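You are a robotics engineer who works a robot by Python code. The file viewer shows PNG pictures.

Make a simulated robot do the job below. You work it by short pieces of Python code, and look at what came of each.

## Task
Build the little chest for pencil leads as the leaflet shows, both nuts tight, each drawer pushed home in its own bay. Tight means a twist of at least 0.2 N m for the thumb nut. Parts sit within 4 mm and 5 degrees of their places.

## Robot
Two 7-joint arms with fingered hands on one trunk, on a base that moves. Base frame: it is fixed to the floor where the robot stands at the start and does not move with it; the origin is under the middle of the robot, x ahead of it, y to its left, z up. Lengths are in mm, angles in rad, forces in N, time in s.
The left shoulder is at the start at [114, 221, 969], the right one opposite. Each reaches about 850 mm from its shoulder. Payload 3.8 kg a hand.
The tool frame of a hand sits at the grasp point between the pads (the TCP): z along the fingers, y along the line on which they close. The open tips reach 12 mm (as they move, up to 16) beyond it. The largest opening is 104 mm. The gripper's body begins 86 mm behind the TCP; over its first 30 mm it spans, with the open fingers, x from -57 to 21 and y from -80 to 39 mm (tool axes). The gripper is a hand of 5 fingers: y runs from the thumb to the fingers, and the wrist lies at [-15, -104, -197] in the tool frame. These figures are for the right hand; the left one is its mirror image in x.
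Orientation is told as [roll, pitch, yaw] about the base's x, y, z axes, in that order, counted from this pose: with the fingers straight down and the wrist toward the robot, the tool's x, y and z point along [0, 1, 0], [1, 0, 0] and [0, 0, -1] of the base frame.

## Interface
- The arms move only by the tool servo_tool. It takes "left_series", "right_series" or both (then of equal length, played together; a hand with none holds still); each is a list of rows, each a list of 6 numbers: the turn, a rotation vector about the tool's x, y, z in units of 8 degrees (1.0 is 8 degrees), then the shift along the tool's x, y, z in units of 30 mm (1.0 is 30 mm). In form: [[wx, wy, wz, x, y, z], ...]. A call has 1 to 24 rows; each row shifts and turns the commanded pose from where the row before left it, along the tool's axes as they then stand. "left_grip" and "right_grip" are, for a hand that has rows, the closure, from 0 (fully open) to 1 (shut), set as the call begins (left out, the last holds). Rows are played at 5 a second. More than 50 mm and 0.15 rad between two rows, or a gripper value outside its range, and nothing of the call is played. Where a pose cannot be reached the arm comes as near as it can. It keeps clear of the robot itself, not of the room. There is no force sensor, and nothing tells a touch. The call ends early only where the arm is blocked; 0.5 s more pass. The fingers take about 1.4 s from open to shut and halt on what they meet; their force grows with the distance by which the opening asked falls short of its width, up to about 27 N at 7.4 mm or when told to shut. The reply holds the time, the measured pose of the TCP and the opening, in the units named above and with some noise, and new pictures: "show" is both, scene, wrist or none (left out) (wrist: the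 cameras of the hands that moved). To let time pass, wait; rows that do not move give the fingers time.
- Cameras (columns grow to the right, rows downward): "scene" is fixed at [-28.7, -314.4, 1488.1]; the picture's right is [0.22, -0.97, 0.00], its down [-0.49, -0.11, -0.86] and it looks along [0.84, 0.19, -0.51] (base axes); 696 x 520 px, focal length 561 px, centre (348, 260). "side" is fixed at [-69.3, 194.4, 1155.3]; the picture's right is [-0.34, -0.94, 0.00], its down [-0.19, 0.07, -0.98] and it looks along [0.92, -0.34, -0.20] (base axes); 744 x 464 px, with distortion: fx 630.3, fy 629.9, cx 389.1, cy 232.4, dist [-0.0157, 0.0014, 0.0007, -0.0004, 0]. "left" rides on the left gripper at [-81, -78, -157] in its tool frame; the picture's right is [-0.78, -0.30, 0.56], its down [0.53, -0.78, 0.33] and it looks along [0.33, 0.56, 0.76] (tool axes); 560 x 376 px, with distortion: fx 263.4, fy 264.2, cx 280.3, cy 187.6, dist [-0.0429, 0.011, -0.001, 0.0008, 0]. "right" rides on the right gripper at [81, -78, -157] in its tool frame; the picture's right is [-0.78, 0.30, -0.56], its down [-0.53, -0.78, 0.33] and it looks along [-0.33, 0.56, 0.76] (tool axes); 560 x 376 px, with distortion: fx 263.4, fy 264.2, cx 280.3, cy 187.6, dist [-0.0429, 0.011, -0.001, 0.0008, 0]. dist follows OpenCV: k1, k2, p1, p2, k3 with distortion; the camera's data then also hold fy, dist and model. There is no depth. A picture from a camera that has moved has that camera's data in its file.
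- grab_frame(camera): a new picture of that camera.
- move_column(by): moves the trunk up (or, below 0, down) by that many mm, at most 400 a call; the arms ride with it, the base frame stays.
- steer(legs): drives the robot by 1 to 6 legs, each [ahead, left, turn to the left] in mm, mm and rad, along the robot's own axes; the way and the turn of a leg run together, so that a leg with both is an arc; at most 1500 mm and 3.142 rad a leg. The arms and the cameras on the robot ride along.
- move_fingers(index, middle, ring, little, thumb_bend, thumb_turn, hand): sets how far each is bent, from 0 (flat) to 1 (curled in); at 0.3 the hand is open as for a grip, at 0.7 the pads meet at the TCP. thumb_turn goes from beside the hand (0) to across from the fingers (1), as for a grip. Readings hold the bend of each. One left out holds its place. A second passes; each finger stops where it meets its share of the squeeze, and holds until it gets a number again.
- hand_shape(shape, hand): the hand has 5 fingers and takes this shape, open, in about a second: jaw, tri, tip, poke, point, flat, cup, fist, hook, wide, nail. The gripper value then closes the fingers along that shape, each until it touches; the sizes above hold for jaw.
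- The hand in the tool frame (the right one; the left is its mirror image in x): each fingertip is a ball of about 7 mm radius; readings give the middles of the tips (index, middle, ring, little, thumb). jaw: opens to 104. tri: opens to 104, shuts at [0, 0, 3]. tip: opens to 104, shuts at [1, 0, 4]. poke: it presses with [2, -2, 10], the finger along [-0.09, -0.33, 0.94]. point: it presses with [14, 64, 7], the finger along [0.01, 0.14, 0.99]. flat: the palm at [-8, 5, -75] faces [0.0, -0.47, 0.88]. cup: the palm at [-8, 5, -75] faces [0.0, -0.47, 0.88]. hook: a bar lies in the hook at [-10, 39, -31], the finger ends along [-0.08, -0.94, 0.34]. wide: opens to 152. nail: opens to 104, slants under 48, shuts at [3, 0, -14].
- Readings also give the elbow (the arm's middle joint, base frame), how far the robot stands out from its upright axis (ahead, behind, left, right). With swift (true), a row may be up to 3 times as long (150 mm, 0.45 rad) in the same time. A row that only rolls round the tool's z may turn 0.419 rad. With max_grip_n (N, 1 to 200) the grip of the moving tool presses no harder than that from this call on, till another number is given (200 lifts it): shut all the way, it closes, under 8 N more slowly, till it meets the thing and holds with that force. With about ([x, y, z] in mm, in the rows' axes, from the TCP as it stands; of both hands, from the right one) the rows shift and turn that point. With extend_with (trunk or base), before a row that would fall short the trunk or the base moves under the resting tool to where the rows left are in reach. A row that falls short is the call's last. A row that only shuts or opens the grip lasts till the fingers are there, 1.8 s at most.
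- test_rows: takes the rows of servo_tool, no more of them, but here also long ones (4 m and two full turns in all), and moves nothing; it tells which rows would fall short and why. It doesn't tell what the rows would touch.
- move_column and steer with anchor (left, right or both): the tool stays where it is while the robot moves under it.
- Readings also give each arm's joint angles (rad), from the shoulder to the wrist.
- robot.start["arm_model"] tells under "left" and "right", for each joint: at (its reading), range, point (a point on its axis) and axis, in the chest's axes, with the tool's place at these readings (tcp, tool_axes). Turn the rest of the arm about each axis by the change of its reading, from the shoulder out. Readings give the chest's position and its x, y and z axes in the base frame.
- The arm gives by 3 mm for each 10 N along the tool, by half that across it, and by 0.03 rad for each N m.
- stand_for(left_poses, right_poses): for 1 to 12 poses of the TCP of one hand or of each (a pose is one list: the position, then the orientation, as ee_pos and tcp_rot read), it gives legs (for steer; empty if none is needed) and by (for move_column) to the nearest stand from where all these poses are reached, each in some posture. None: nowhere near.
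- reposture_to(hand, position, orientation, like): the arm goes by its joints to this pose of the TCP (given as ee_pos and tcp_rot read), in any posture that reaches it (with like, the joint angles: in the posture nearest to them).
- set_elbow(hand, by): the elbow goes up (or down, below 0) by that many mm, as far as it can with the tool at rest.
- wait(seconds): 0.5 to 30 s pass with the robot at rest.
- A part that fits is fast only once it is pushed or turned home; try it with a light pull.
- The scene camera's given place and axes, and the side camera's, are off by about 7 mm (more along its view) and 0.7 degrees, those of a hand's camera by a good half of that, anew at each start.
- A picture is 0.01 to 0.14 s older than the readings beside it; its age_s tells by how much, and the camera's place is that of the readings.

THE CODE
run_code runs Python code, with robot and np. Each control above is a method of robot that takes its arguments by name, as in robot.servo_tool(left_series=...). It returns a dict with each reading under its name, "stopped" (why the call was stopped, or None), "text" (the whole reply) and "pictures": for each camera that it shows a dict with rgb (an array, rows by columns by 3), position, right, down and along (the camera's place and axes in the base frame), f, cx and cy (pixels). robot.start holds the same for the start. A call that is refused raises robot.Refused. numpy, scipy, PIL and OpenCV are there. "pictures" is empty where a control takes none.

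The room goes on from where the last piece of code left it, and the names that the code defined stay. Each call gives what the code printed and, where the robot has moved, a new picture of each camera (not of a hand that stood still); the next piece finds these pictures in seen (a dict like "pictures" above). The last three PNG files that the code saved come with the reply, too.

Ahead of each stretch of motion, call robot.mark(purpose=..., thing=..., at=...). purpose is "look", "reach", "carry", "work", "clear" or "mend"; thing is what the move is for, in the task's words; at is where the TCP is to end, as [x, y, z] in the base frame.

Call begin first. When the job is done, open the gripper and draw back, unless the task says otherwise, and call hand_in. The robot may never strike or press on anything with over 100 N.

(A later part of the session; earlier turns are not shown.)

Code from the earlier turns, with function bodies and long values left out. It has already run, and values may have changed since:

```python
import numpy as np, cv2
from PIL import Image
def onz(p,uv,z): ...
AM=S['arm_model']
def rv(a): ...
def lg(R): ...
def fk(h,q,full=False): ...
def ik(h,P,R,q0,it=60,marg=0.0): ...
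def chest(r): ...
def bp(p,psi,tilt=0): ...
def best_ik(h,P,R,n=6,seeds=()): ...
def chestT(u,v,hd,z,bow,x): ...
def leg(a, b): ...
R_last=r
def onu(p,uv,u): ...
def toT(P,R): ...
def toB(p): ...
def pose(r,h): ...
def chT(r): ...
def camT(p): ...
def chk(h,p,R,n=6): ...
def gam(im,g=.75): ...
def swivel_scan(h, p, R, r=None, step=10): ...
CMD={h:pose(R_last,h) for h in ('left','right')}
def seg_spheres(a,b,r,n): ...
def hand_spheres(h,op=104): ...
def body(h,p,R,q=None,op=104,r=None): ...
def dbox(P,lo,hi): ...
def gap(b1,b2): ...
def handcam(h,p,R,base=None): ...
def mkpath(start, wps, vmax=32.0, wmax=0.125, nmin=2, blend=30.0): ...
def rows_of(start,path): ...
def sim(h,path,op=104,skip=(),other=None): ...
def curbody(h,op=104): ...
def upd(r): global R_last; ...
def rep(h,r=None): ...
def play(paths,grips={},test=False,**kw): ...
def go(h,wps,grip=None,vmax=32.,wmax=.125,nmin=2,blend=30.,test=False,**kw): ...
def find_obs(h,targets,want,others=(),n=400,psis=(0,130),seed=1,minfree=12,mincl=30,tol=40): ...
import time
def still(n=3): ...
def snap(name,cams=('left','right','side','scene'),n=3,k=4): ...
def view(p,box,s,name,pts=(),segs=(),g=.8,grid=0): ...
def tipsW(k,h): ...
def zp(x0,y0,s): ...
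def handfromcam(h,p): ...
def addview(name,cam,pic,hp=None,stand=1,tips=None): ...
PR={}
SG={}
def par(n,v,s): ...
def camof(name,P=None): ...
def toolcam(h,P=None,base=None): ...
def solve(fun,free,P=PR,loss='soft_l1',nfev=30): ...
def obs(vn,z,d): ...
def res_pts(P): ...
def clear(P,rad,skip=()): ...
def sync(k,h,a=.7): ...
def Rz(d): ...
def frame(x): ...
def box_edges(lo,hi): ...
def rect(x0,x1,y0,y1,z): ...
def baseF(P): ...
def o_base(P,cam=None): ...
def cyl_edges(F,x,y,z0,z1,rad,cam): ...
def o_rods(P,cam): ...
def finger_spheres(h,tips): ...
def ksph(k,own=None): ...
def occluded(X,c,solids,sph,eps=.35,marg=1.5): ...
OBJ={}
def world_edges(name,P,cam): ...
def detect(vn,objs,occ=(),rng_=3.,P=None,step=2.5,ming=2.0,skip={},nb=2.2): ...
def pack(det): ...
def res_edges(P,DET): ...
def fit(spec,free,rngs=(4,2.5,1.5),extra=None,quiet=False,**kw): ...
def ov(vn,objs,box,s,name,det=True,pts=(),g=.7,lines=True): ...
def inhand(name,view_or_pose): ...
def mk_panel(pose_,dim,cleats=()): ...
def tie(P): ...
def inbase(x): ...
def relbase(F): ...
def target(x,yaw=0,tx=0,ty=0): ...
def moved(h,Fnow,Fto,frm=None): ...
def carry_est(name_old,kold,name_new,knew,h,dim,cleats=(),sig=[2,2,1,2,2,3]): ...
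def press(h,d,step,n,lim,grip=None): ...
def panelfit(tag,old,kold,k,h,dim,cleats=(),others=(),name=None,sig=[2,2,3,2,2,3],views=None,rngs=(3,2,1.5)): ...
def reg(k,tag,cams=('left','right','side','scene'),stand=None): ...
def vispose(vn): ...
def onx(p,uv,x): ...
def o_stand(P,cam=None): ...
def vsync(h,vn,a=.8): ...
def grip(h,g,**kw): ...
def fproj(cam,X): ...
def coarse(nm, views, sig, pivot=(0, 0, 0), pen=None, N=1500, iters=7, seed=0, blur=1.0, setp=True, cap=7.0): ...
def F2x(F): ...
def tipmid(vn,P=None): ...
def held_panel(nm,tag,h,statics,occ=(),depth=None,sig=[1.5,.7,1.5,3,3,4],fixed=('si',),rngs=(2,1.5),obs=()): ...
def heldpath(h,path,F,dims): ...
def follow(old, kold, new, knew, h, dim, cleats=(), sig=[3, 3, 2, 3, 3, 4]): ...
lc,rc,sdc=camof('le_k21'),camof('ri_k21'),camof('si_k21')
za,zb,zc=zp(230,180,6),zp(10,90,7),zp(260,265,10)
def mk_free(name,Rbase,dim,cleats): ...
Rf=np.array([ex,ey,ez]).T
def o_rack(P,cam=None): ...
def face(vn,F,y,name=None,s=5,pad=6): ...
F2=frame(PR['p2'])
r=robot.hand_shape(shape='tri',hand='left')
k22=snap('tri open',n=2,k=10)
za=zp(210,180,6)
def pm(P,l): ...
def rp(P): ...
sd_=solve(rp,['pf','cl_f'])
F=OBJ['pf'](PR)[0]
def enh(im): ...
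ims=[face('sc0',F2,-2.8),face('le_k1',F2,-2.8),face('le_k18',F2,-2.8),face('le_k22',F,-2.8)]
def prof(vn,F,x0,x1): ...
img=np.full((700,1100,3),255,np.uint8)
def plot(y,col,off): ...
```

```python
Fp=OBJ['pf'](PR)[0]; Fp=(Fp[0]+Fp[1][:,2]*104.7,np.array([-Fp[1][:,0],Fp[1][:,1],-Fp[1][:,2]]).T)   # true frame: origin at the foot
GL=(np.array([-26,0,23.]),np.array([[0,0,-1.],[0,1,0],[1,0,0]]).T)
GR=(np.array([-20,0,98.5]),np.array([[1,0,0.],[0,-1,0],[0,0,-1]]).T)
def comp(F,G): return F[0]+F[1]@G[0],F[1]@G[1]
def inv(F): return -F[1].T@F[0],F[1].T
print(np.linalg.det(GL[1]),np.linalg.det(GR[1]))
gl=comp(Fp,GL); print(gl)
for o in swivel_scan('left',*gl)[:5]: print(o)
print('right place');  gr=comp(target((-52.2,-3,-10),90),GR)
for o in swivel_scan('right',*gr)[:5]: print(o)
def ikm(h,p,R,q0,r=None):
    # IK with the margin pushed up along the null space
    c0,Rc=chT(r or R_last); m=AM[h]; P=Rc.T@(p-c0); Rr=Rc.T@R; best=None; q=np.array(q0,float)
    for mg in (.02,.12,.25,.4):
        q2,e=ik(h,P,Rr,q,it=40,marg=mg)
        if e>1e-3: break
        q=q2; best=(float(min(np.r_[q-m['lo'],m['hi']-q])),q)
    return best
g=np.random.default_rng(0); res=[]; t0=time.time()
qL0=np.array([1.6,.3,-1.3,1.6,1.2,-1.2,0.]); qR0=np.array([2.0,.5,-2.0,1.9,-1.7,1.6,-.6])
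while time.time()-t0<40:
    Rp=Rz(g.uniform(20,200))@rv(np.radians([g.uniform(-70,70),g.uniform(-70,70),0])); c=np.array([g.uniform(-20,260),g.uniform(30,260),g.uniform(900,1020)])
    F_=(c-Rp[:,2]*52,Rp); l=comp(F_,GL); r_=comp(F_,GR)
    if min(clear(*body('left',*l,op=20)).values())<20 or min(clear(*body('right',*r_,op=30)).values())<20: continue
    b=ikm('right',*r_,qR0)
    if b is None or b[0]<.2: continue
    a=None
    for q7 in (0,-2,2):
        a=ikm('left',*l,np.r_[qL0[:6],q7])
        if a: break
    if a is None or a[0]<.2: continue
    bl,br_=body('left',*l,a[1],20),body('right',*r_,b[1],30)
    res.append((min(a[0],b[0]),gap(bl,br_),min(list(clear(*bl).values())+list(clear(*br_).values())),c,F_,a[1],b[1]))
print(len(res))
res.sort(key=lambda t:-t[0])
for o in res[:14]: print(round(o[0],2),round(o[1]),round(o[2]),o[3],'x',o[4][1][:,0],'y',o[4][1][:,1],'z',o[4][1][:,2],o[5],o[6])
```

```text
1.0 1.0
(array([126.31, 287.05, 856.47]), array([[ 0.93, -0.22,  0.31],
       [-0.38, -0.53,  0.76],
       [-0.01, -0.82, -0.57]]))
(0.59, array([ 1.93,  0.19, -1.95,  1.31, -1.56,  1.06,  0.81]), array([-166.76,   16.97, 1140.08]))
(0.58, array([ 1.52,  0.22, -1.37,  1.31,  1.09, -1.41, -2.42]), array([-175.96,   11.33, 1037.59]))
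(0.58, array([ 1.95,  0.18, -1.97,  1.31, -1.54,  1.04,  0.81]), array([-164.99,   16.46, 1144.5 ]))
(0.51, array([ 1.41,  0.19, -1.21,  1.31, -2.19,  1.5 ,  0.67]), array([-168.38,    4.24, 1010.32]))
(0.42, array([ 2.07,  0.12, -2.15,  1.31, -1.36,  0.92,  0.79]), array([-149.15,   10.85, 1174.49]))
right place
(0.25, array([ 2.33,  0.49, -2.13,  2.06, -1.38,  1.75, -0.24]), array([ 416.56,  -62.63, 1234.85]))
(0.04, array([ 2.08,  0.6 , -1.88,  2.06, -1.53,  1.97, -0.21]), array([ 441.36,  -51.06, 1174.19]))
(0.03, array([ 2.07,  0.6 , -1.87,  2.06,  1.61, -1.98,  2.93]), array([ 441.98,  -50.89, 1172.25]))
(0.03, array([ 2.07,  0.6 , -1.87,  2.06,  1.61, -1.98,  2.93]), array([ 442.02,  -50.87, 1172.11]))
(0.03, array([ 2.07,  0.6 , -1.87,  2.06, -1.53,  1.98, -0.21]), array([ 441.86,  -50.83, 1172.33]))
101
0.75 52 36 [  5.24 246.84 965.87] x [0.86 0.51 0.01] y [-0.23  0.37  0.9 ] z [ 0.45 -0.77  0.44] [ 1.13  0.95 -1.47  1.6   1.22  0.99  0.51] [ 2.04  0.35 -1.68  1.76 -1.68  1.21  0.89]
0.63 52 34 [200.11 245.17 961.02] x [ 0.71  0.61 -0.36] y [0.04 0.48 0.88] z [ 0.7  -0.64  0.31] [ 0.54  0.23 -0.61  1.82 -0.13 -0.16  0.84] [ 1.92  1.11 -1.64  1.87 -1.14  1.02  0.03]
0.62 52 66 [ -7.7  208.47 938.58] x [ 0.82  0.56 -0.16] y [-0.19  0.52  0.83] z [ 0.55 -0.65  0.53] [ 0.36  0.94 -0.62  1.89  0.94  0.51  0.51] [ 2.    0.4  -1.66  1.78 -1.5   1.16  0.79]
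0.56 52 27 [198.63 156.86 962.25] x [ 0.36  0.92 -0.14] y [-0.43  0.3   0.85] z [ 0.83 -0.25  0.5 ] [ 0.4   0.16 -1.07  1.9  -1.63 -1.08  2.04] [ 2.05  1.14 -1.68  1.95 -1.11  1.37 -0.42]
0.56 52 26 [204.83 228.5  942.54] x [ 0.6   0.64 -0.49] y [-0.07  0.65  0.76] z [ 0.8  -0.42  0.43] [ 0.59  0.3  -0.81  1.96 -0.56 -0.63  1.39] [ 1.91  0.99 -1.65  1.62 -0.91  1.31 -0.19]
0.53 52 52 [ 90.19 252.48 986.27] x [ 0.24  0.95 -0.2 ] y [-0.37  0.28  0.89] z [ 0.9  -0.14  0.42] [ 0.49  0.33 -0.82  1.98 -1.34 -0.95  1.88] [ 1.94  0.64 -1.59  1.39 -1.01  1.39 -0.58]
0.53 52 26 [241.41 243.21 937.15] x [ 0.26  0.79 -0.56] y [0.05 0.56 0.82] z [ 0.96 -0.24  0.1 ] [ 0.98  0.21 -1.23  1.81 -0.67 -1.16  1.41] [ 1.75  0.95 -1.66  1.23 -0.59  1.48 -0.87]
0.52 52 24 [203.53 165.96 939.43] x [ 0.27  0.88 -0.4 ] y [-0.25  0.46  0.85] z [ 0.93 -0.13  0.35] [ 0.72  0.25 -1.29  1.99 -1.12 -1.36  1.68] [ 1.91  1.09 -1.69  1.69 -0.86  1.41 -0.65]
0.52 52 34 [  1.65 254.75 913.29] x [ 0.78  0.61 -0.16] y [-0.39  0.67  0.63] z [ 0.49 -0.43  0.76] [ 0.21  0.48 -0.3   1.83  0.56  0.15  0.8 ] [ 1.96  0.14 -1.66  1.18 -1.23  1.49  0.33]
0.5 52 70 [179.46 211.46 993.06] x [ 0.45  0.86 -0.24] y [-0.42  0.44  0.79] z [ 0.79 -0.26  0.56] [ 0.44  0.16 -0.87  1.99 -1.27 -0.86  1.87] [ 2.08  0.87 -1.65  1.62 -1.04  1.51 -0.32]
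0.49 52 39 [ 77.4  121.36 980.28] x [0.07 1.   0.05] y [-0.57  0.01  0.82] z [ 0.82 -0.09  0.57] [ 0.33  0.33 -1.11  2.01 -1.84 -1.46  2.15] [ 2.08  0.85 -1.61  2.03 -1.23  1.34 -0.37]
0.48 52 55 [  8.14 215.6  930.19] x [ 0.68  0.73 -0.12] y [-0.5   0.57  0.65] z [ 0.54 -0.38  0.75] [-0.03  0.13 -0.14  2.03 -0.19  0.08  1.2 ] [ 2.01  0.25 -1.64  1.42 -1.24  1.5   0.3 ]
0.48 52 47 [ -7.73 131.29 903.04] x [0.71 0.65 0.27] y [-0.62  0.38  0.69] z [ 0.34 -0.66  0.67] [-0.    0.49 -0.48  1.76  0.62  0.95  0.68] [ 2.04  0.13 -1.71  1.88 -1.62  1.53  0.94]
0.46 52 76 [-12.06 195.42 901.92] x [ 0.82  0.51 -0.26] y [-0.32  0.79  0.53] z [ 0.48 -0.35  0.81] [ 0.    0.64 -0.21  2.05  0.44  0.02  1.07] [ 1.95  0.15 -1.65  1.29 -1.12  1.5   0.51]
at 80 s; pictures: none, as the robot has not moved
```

```python
qpick=np.array([1.52,.22,-1.37,1.31,1.09,-1.41,-2.42]); qRnow=np.array(R_last['right_joint angles']); qRpl=np.array([2.33,.49,-2.13,2.06,-1.38,1.75,-.24])
def evalH(x,qa,qb):
    Rp=rv(x[3:6]); c=x[:3]; F_=(c-Rp[:,2]*52,Rp); l=comp(F_,GL); r_=comp(F_,GR)
    b=ikm('right',*r_,qb)
    if b is None: return None
    a=ikm('left',*l,qa)
    if a is None: return None
    bl,br_=body('left',*l,a[1],20),body('right',*r_,b[1],30); cl=min(list(clear(*bl).values())+list(clear(*br_).values()))
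    cost=np.linalg.norm(a[1]-qpick)+.4*np.linalg.norm(b[1]-qRpl)+12*max(0,.35-min(a[0],b[0]))+max(0,45-cl)/10+8*max(0,a[1][5]+.45)+max(0,c[2]-930)/150+max(0,abs(c[1]-190)-40)/40+max(0,abs(c[0]-130)-70)/40
    return cost,x,a[1],b[1],a[0],b[0],cl,F_
pop=[]
for o in res:
    e=evalH(np.r_[o[3],lg(o[4][1])],o[5],o[6])
    if e: pop.append(e)
pop.sort(key=lambda t:t[0]); pop=pop[:12]; t0=time.time()
while time.time()-t0<45:
    o=pop[g.integers(len(pop))]; s=g.choice([1,.4]); e=evalH(o[1]+s*g.normal(0,1,6)*[25,25,20,.2,.2,.2],o[2]+g.normal(0,.15,7),o[3])
    if e and e[0]<pop[-1][0]: pop.append(e); pop.sort(key=lambda t:t[0]); pop=pop[:12]
for o in pop[:4]: print(round(o[0],2),o[1][:3],'x',o[7][1][:,0],'y',o[7][1][:,1],'z',o[7][1][:,2],o[2],o[3],o[4:7])
```

```text
3.28 [102.54 226.76 970.38] x [ 0.81 -0.18 -0.55] y [ 0.55 -0.07  0.83] z [-0.19 -0.98  0.04] [ 1.28  0.22 -0.58  0.72  2.24 -1.52 -1.42] [ 2.02  0.46 -1.83  2.16 -2.51  1.3   2.41] (0.4868250972763619, 0.35462881772944543, 46.83322734384896)
3.28 [109.74 228.29 974.18] x [ 0.82 -0.14 -0.55] y [0.57 0.2  0.8 ] z [ 0.   -0.97  0.24] [ 1.14  0.38 -0.65  1.07  2.28 -1.19 -1.13] [ 2.03  0.67 -1.73  2.16 -2.15  1.05  2.03] (0.5855808192025216, 0.3530446498689712, 46.00135634534786)
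3.29 [ 92.63 223.42 968.98] x [ 0.84 -0.18 -0.52] y [ 0.51 -0.09  0.86] z [-0.2  -0.98  0.02] [ 1.22  0.19 -0.43  0.75  2.15 -1.57 -1.42] [ 2.02  0.39 -1.85  2.13 -2.51  1.35  2.41] (0.43463664085605447, 0.3545202204903344, 45.36459683850923)
3.29 [ 89.07 229.16 967.35] x [ 0.71 -0.22 -0.67] y [ 0.68 -0.01  0.73] z [-0.16 -0.98  0.14] [ 1.33  0.24 -0.6   0.74  2.11 -1.53 -1.26] [ 1.98  0.51 -1.77  2.15 -2.47  1.18  2.46] (0.4789317338299439, 0.36544543432398857, 45.24331206171318)
at 80 s; pictures: none, as the robot has not moved
```

```python
def evalH(x,qa,qb):
    Rp=rv(x[3:6]); c=x[:3]; F_=(c-Rp[:,2]*52,Rp); l=comp(F_,GL); r_=comp(F_,GR)
    b=ikm('right',*r_,qb)
    if b is None: return None
    a=ikm('left',*l,qa)
    if a is None: return None
    bl,br_=body('left',*l,a[1],20),body('right',*r_,b[1],30); cl=min(list(clear(*bl).values())+list(clear(*br_).values()))
    cost=1.3*np.linalg.norm(a[1]-qpick)+.8*np.linalg.norm(b[1]-qRpl)+.8*np.linalg.norm(b[1]-qRnow)+12*max(0,.35-min(a[0],b[0]))+max(0,45-cl)/10+8*max(0,a[1][5]+.45)+max(0,c[2]-930)/150+max(0,abs(c[1]-190)-40)/40+max(0,abs(c[0]-130)-70)/40
    return cost,x,a[1],b[1],a[0],b[0],cl,F_
pop0=pop; pop=[e for e in [evalH(np.r_[o[3],lg(o[4][1])],o[5],o[6]) for o in res]+[evalH(o[1],o[2],o[3]) for o in pop0[:2]] if e]
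pop.sort(key=lambda t:t[0]); pop=pop[:12]; t0=time.time()
while time.time()-t0<45:
    o=pop[g.integers(len(pop))]; s=g.choice([1,.4]); e=evalH(o[1]+s*g.normal(0,1,6)*[25,25,20,.2,.2,.2],o[2]+g.normal(0,.15,7),o[3])
    if e and e[0]<pop[-1][0]: pop.append(e); pop.sort(key=lambda t:t[0]); pop=pop[:12]
for o in pop[:5]: print(round(o[0],2),o[1][:3],'x',o[7][1][:,0],'y',o[7][1][:,1],'z',o[7][1][:,2],o[2],o[3],o[4:7])
```

```text
7.27 [ 79.75 227.87 970.44] x [ 0.63  0.77 -0.1 ] y [-0.08  0.18  0.98] z [ 0.78 -0.61  0.17] [ 0.16 -0.05 -0.12  1.91  2.14 -0.44 -1.82] [ 1.91  0.94 -1.68  2.07 -1.59  0.79  0.28] (0.3529401308220783, 0.44142745807964134, 47.07898308935509)
7.3 [119.07 223.22 975.92] x [ 0.81  0.56 -0.14] y [-0.15  0.43  0.89] z [ 0.56 -0.7   0.43] [ 0.25 -0.04 -0.16  1.85  1.84 -0.45 -1.19] [ 2.06  0.83 -1.67  2.01 -1.47  1.12  0.58] (0.3624454992699568, 0.5077931267711944, 45.38399930739198)
7.31 [130.23 226.12 970.47] x [ 0.76  0.62 -0.19] y [-0.06  0.35  0.94] z [ 0.65 -0.7   0.3 ] [ 0.25 -0.05 -0.18  1.86  1.77 -0.44 -1.29] [ 1.98  0.98 -1.67  2.08 -1.5   0.95  0.44] (0.346803942142963, 0.4362254839384234, 47.921171910357245)
7.33 [124.71 231.49 978.26] x [ 0.81  0.57 -0.12] y [-0.14  0.39  0.91] z [ 0.57 -0.72  0.4 ] [ 0.29 -0.02 -0.18  1.8   1.97 -0.44 -1.33] [ 2.06  0.86 -1.68  2.01 -1.51  1.09  0.56] (0.38016271708198063, 0.5000077098015003, 45.53590024472415)
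7.35 [ 94.38 221.38 963.66] x [ 0.69  0.71 -0.14] y [-0.1   0.28  0.95] z [ 0.72 -0.64  0.26] [ 0.16 -0.05 -0.13  1.91  1.98 -0.43 -1.56] [ 1.95  0.93 -1.68  2.08 -1.55  0.89  0.38] (0.3470167605428776, 0.4359297175991008, 47.115383026121066)
at 80 s; pictures: none, as the robot has not moved
```

```python
HO=pop[1]
def jpath(h,qs,n=10):
    c0,Rc=chT(R_last); out=[]
    for a,b in zip(qs,qs[1:]):
        for t in np.linspace(0,1,n+1)[1:]:
            p,R=fk(h,np.array(a)*(1-t)+np.array(b)*t); out.append((c0+Rc@p,Rc@R))
    return out
# finer hand model: index+middle (tri) with joints, curled ring/little
def finger_chain(ty,i):
    # (y,z) of MCP, PIP, DIP, tip for tip offset ty
    if i==0: return [(30,-80),(np.interp(ty,[9,19,52,58],[33,38,43,45]),-30),(np.interp(ty,[9,19,52,58],[21,28,50,54]),np.interp(ty,[9,52],[-8,-12])),(ty,4)]
    return [(30,-82),(np.interp(ty,[9,19,52],[41,46,58]),np.interp(ty,[9,52],[-31,-42])),(np.interp(ty,[9,19,52],[25,33,58]),np.interp(ty,[9,52],[-6,-13])),(ty,4)]
def fine_hand(h,op,shape='tri'):
    ty=op/2+7; s=[]; sx=1 if h=='right' else -1
    def chain(pts,r0,r1):
        n=len(pts)-1
        for i in range(n):
            for t in np.linspace(0,1,6): s.append(np.r_[np.array(pts[i])*(1-t)+np.array(pts[i+1])*t,r0+(r1-r0)*(i+t)/n])
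    xs={'tri':[(8,8.3),(-10,-9.7)],'tip':[(8,1.4)]}[shape]
    for i,(x0,x1) in enumerate(xs): chain([(x0+(x1-x0)*a,y,z) for a,(y,z) in zip((0,.5,.8,1),finger_chain(ty,i))],8.5,7)
    for x0,x1,zz,tz in ([(-11,-9,-31,-47)] if shape=='tip' else [])+[(-28,-25,-34,-55),(-46,-37,-42,-62)]:
        chain([(x0,30,-80),(x0*.95,27,zz),(x1,-2,zz-2),(x1,-7,tz)],8.5,7)
    chain([(0,-27,-92),(0,np.interp(ty,[7,19,55],[-29,-36,-41]),-56),(0,np.interp(ty,[7,19,55],[-18,-28,-50]),-20),(0,-ty,3)],14,7)
    s+=[[2,-27,-85,21]]
    for x in (4,-19,-42):
        for a in np.linspace(0,1,5): s.append([x,26-70*a,-90-38*a,16])
    s+=[[-15,-66,-146,44],[-15,-104,-197,45],[88,-88,-170,27],[55,-82,-162,14],[30,-76,-157,14]]
    s=np.array(s,float); s[:,0]*=sx; return s
def objdist(h,p,R,op,objs,shape='tri',extra=None):
    s=fine_hand(h,op,shape); P=p+s[:,:3]@R.T; out={}
    for n in objs:
        (a,Ro),_,sol=OBJ[n](PR,camof('sd0')); L=(P-a)@Ro; out[n]=min(float((dbox(L,lo,hi)-s[:,3]).min()) for lo,hi in sol)
    for k,v in clear(P,s[:,3],('rack','rodL','rodR')).items():
        if v<60: out[k]=v
    return out
def pathdist(h,path,op,objs,shape='tri'):
    w={}
    for i,(p,R) in enumerate(path):
        for k,v in objdist(h,p,R,op,objs,shape).items():
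            if v<w.get(k,(1e9,))[0]: w[k]=(round(v,1),i)
    return w
print(onz(lc,za(1278,660),807),onz(lc,za(1205,190),819),onz(lc,za(1255,608),819),onz(sdc,zc(510,985),807))
par('rackp',[118,305,-18.5],[5,5,3])
def o_rack(P,cam=None):
    x=P['rackp']; return (np.array([x[0],x[1],801.]),Rz(x[2])),np.zeros((0,2,3)),[((-112,-41,0),(112,41,6))]+[((-112,y-3,0),(112,y+3,18)) for y in (-31.5,-19.5,19.5,31.5)]
OBJ['rack']=o_rack
c_=np.array([208.8,234.1,0])+Rz(-18.5)@np.array([-112,41,0]); PR['rackp'][:2]=c_[:2]; print(c_)
OBJ['shb']=lambda P,cam=None:((np.zeros(3),np.eye(3)),np.zeros((0,2,3)),[((0,45,801),(165,228,823))])
pre=(gl[0]-gl[1][:,2]*42,gl[1]); hi=(pre[0]+[15,-10,55],gl[1])
qhi=ikm('left',*hi,qpick)[1]; qn=np.array(R_last['left_joint angles']); print(qn,qhi)
jp=jpath('left',[qn,qhi],12); jp=[(p+[0,-25,30]*np.full(3,np.sin(np.pi*(i+1)/12)),R) for i,(p,R) in enumerate(jp)]
path=mkpath(CMD['left'],jp[:-1]+[hi,pre],vmax=30,wmax=.14,blend=25); print(len(path),sim('left',path,20,other=curbody('right'),skip=('rack',)))
print(pathdist('left',path[:6],95,['p1','pf','rack','shb','bk','dv','rods']),pathdist('left',path,20,['p1','pf','rack','shb','bk','dv','rods']))
print(pathdist('left',mkpath(pre,[gl],vmax=5),20,['p1','pf','rack','shb']))
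print(np.array([p for p,R in path])[::3])
t=play({'left':path},test=True)
```

```text
[208.45 233.51 807.  ] [234.83 307.41 819.  ] [210.13 240.96 819.  ] [ -4.52 303.89 807.  ]
[115.6  308.52   0.  ]
[ 1.85  0.12 -1.54  1.24  1.02 -1.43  1.26] [ 1.61  0.27 -1.3   1.52  1.16 -1.58 -2.31]
30 ({'table': 56}, np.float64(0.0), array([ 1.84,  0.33, -1.74,  1.51,  1.4 , -1.23, -2.25]))
{'p1': (62.1, 5), 'pf': (75.0, 5), 'rack': (118.9, 5), 'shb': (122.9, 0), 'bk': (131.0, 0), 'dv': (170.8, 0), 'rods': (140.9, 5), 'stand': (54.3, 0), 'leaflet': (50.2, 0)} {'p1': (27.4, 29), 'pf': (23.3, 29), 'rack': (43.6, 29), 'shb': (28.2, 29), 'bk': (96.1, 23), 'dv': (138.3, 21), 'rods': (89.3, 24), 'table': (50.2, 29)}
{'p1': (19.1, 9), 'pf': (7.2, 6), 'rack': (9.7, 10), 'shb': (8.6, 10), 'table': (26.3, 10)}
[[151.77 277.16 955.55]
 [137.4  253.2  958.57]
 [122.77 236.02 961.85]
 [110.14 226.43 965.56]
 [101.53 224.   967.84]
 [ 98.26 227.14 967.21]
 [100.83 233.5  962.87]
 [108.54 240.22 954.85]
 [119.87 244.42 943.82]
 [120.98 250.   907.99]]
every row is in reach
left fingertips at the last pose, as now bent (base frame): [[772.0, -87.0, 831.0], [785.0, -99.0, 830.0], [790.0, -118.0, 918.0], [795.0, -130.0, 922.0], [823.0, -45.0, 930.0]]
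at 82 s; pictures: scene, side
```

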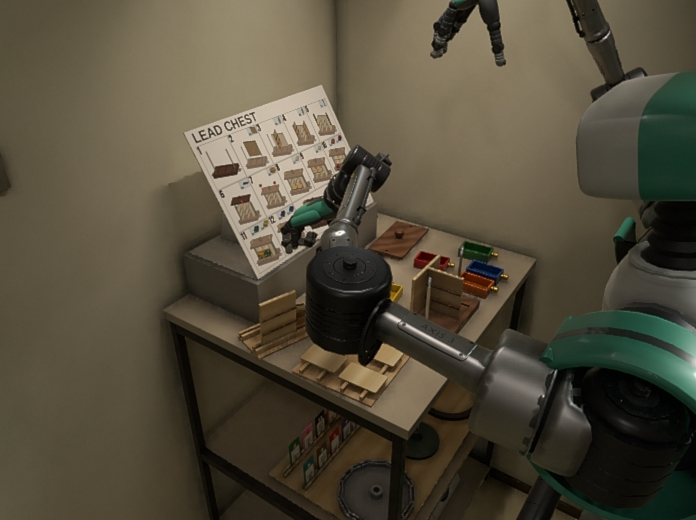

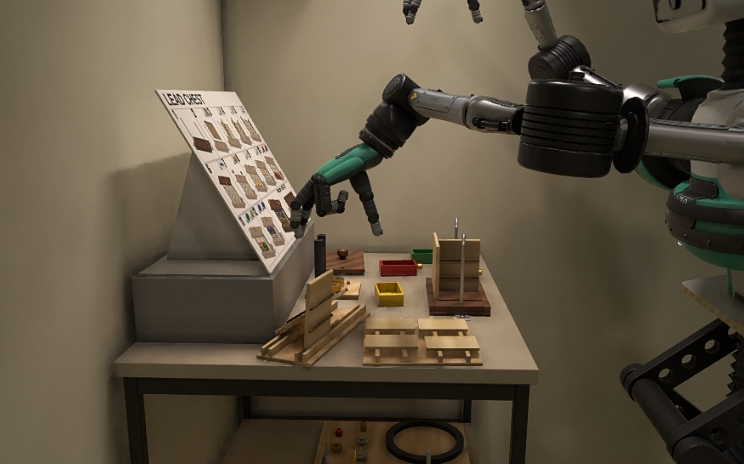

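```python
robot.mark(purpose='mend',thing='fallen side panel',at=toB(gl[0]))
r=play({'left':path},{'left':.8})
k23=snap('pre pf',n=2); reg(k23,'k23'); print(k23['tips']['left'])
fit({'le_k23':(['p1','pf'],['rack'])},['hp_le_k23'],rngs=(4,2.5,1.5)); p,R=vispose('le_k23'); print(p-CMD['left'][0],np.degrees(lg(R@CMD['left'][1].T)))
tp=[np.r_[p+R@t,7] for t in k23['tips']['left'][[0,1,4]]]
ov('le_k23',['p1','pf'],(200,60,500,340),4,'a.png',pts=tp); ov('si_k23',['p1','pf'],(260,200,420,365),7,'b.png',pts=tp);
```

```text
left t 89.3 pos [112.21 254.41 878.8 ] err [-1.24 -0.61 -1.6 ] rot err deg [0.02 0.13 0.2 ] w 21.5 q [1.831, 0.328, -1.73, 1.517, 1.391, -1.237, -2.248] elbow [-204.63   14.77 1120.4 ] chest [  67.44 -323.15 1112.  ]  
[[ -8.7  17.2   3.6]
 [  9.7  18.2   3.8]
 [ 25.5  -7.2 -55.3]
 [ 35.6  -7.8 -61.7]
 [  0.6 -18.2   3.5]]
hp_le_k23 [ 1.96 -0.16  0.75  0.1   0.06  0.13] +- [0.11 0.17 0.23 0.09 0.09 0.09]
   le_k23 289 0.61
[ 0.66 -0.9  -0.85] [-0.14  0.16  0.14]
at 90 s; pictures: scene, left, side, a.png, b.png
```

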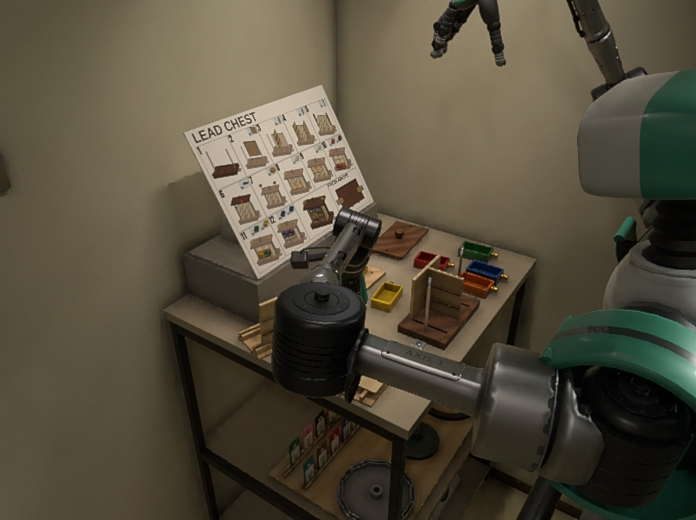

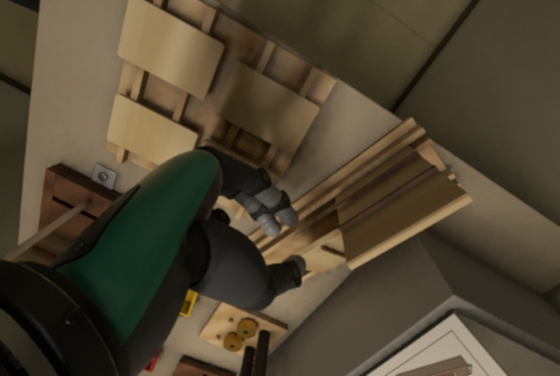

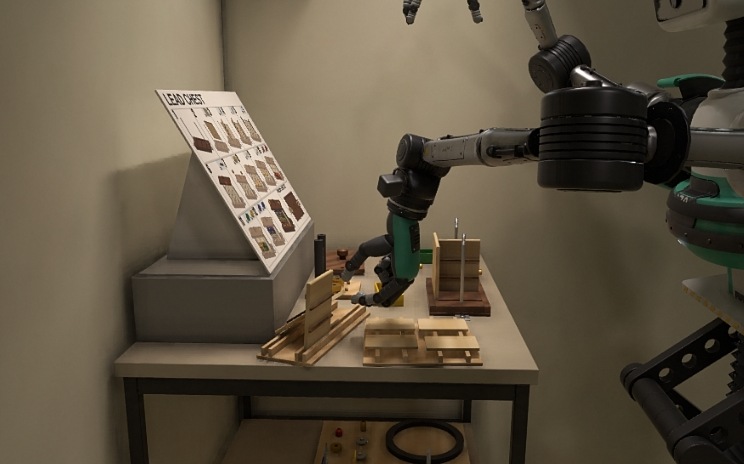

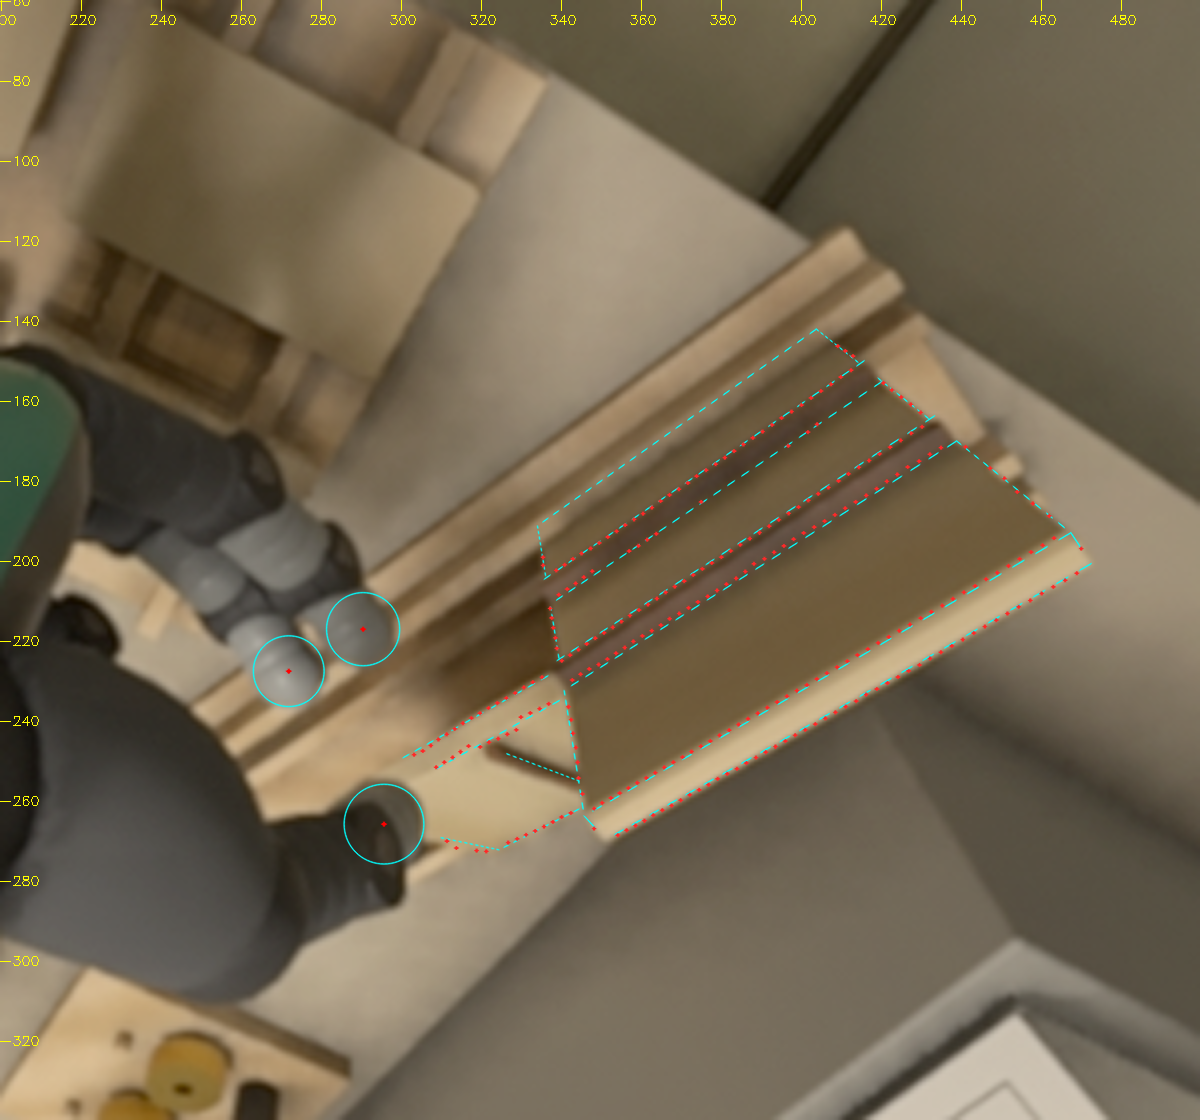

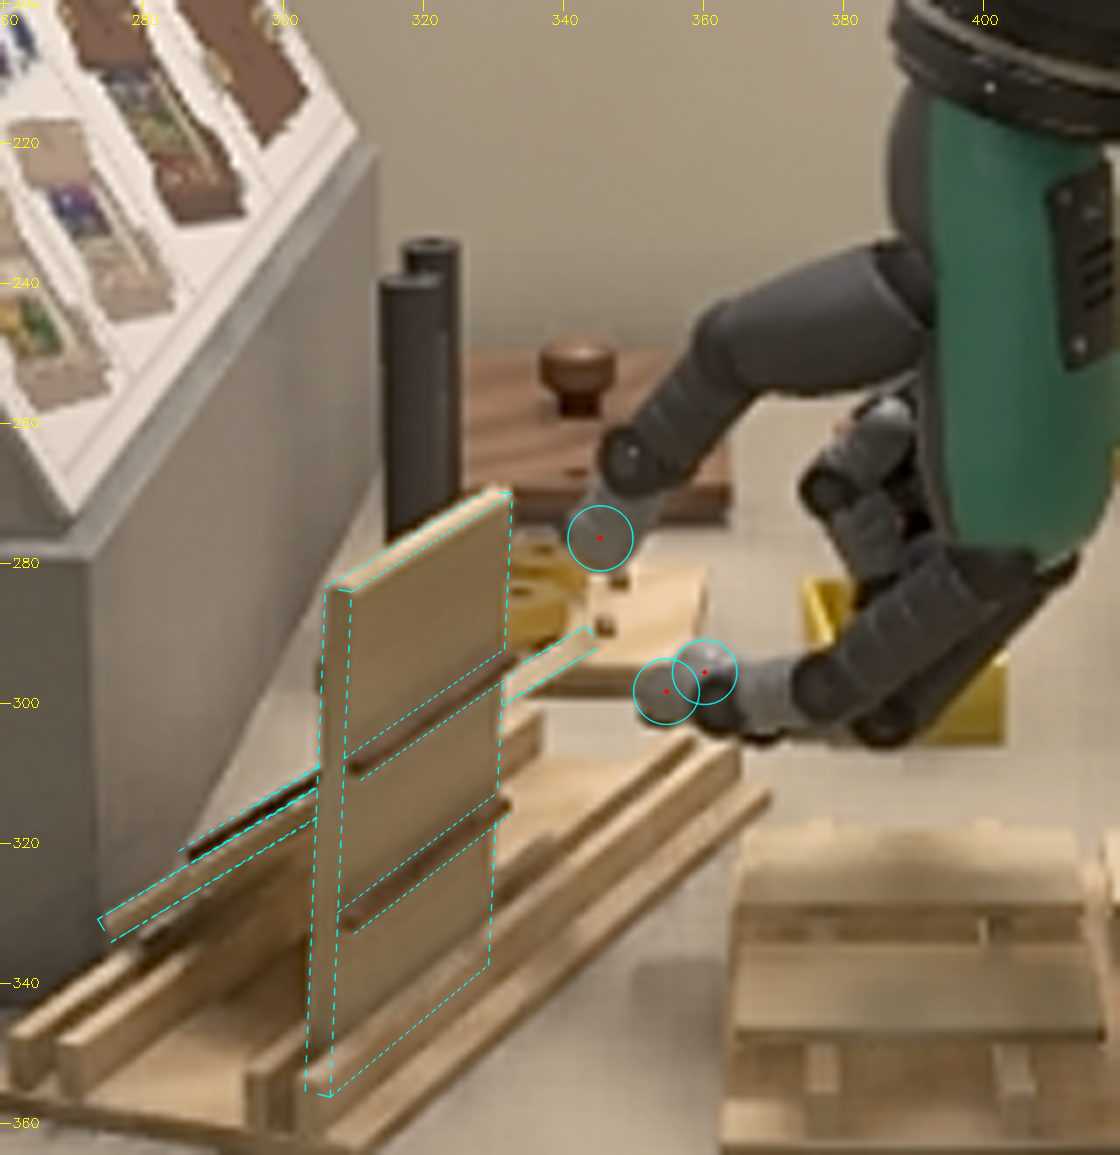

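```python
vsync('left','le_k23',.7)
GL=(np.array([-24,0,23.]),GL[1]); gl=comp(Fp,GL)
r=go('left',[gl],vmax=12)
r=grip('left',.965,max_grip_n=10)
for i in range(2):
    r=robot.wait(seconds=.7); upd(r); print(r['left_gripper_width'],np.array(r['left_fingertips'])[[0,1,4]].ravel())
k24=snap('pf gripped',n=1); reg(k24,'k24')
ov('le_k24',['p1','pf'],(200,60,500,340),4,'a.png',det=False); ov('si_k24',['p1','pf'],(260,200,420,365),7,'b.png',det=False);
```

```text
left t 91.7 pos [125.74 287.33 856.1 ] err [-1.18 -1.25  0.77] rot err deg [ 0.08 -0.17  0.11] w 21.5 q [1.77, 0.23, -1.728, 1.309, 1.386, -1.19, -2.346] elbow [-177.72   15.33 1101.7 ] chest [  67.5  -323.02 1112.  ]  
grip 7.3 [ -7.8   8.2   3.8   8.7   8.2   4.1   0.  -10.1   2.1] 
7.8 [-8.1  8.7  2.8  8.7  8.2  4.1 -0.5 -9.3  2.4]
6.8 [-9.   8.1  4.8  8.8  7.9  3.1 -0.5 -9.3  2.4]
at 95 s; pictures: scene, left, side, a.png, b.png
```

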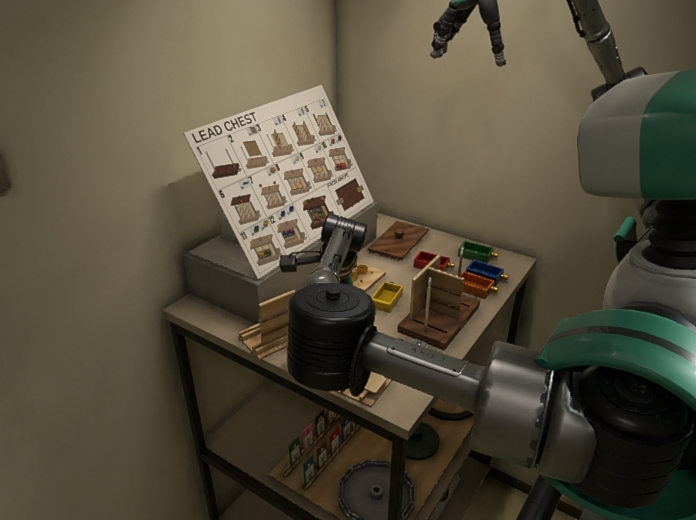

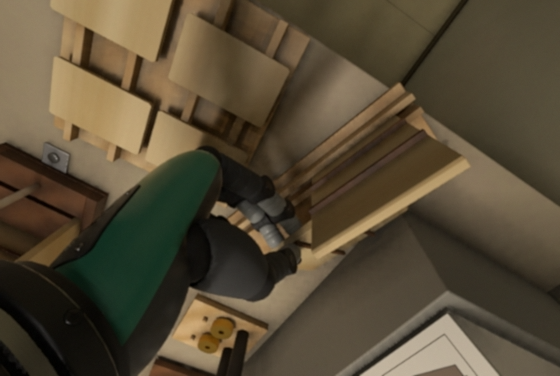

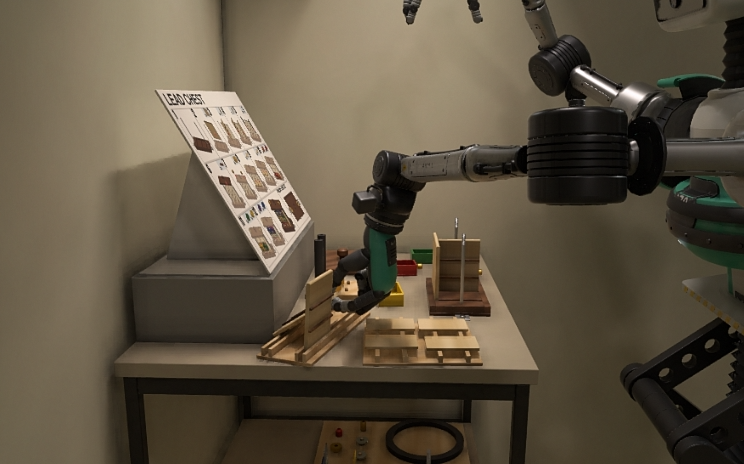

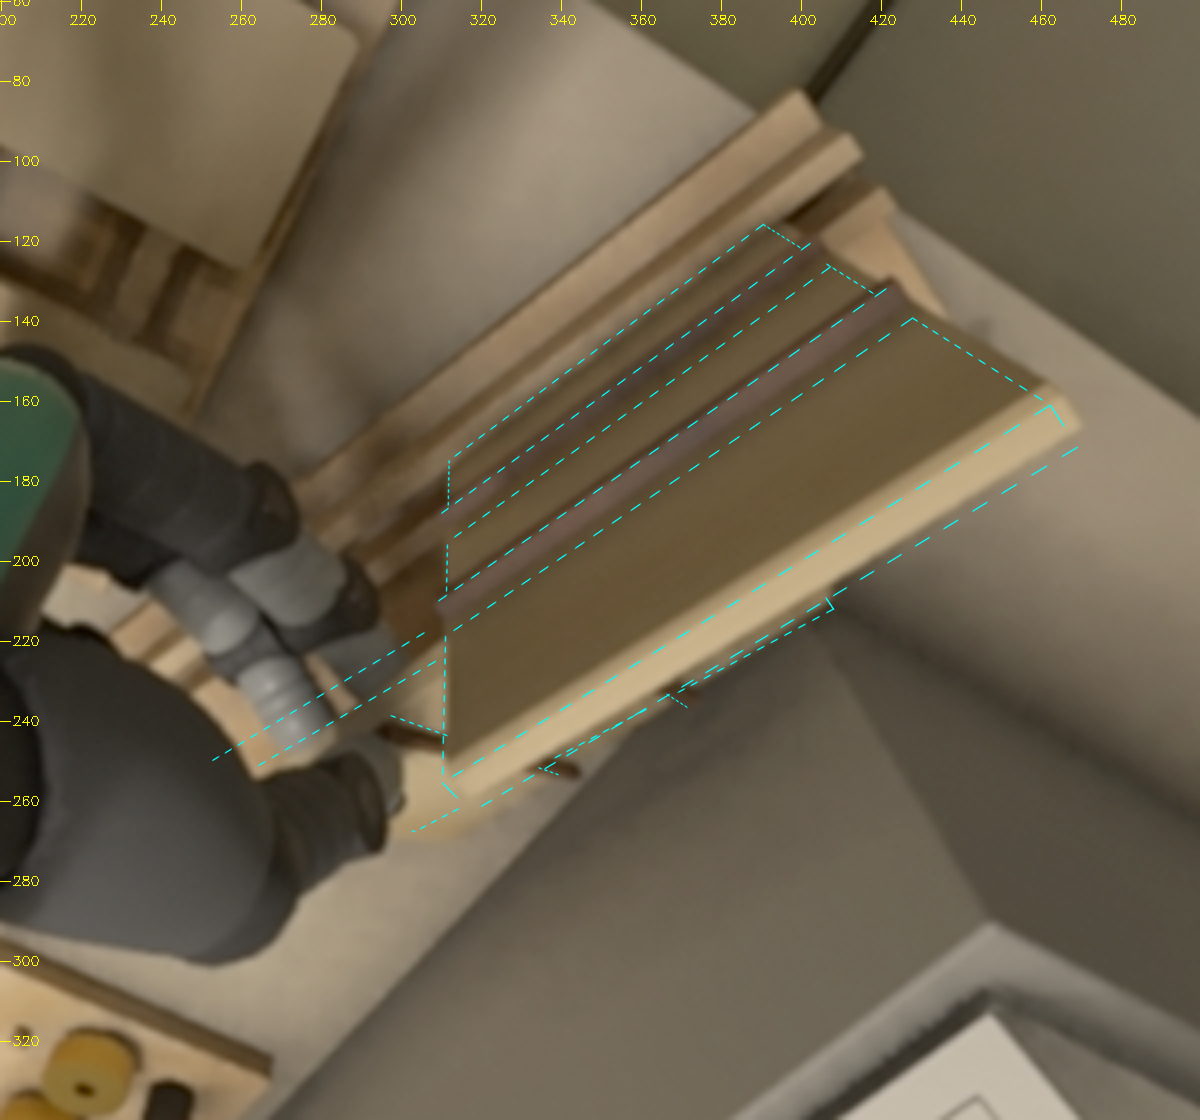

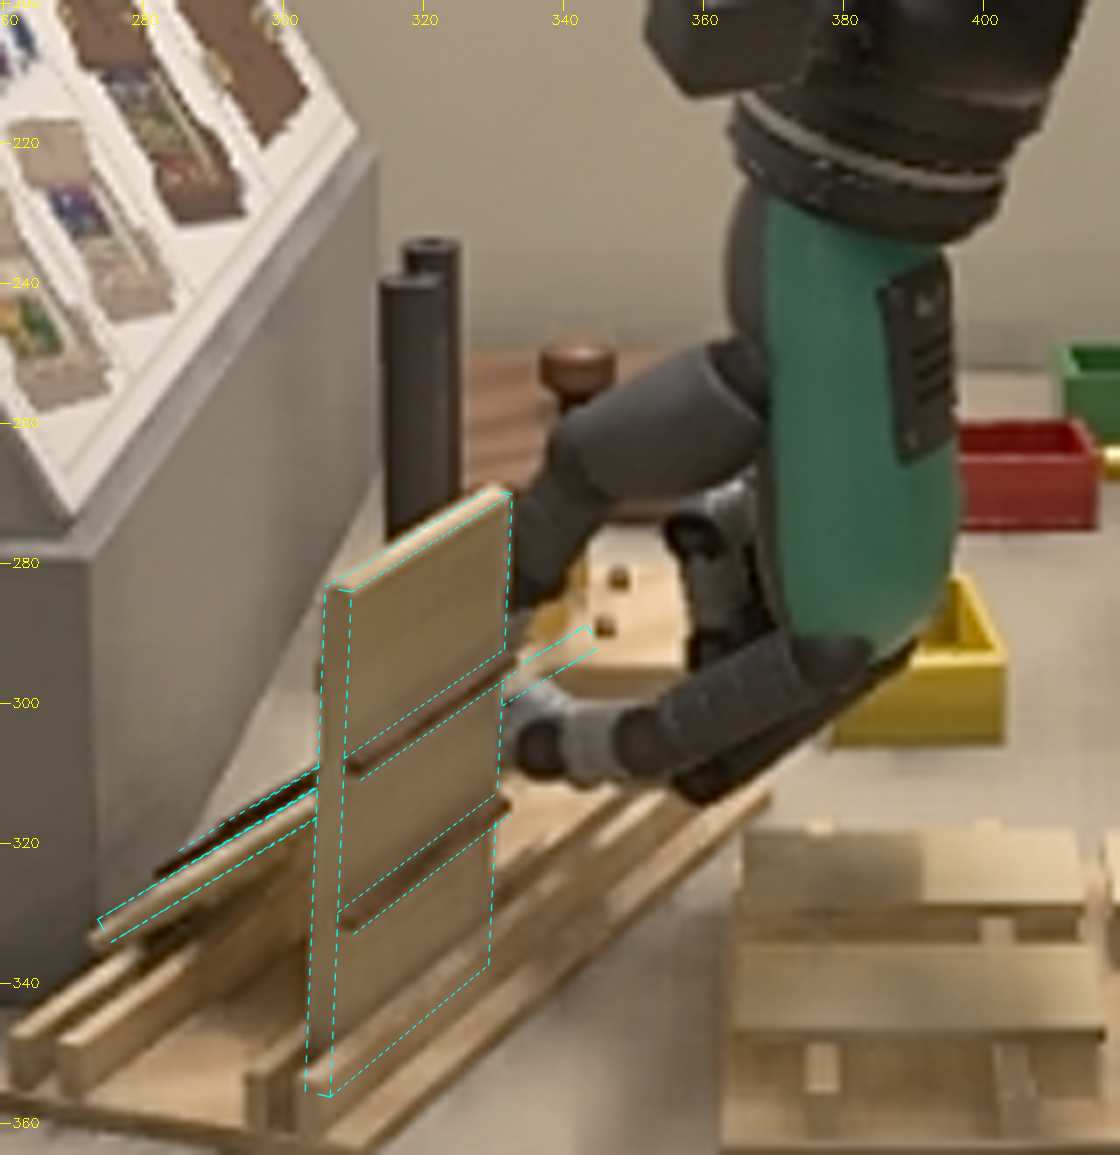

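```python
fit({'le_k24':(['p1'],['rack','pf'])},['hp_le_k24'],rngs=(4,2.5,1.5)); p,R=vispose('le_k24'); print(p-CMD['left'][0])
tp=[np.r_[p+R@t,7] for t in k24['tips']['left'][[0,1,4]]]
view(camof('le_k24'),(245,190,365,285),10,'a.png',tp,grid=10); view(camof('si_k24'),(265,275,365,345),12,'b.png',tp,grid=10); view(camof('ri_k24'),(30,90,190,210),7,'c.png',tp,grid=20);
```

```text
hp_le_k24 [ 1.67  0.7   0.02  0.42 -0.08 -0.15] +- [0.08 0.16 0.24 0.1  0.09 0.11]
   le_k24 213 0.94
[ 0.36 -0.81  0.79]
at 95 s; pictures: a.png, b.png, c.png
```

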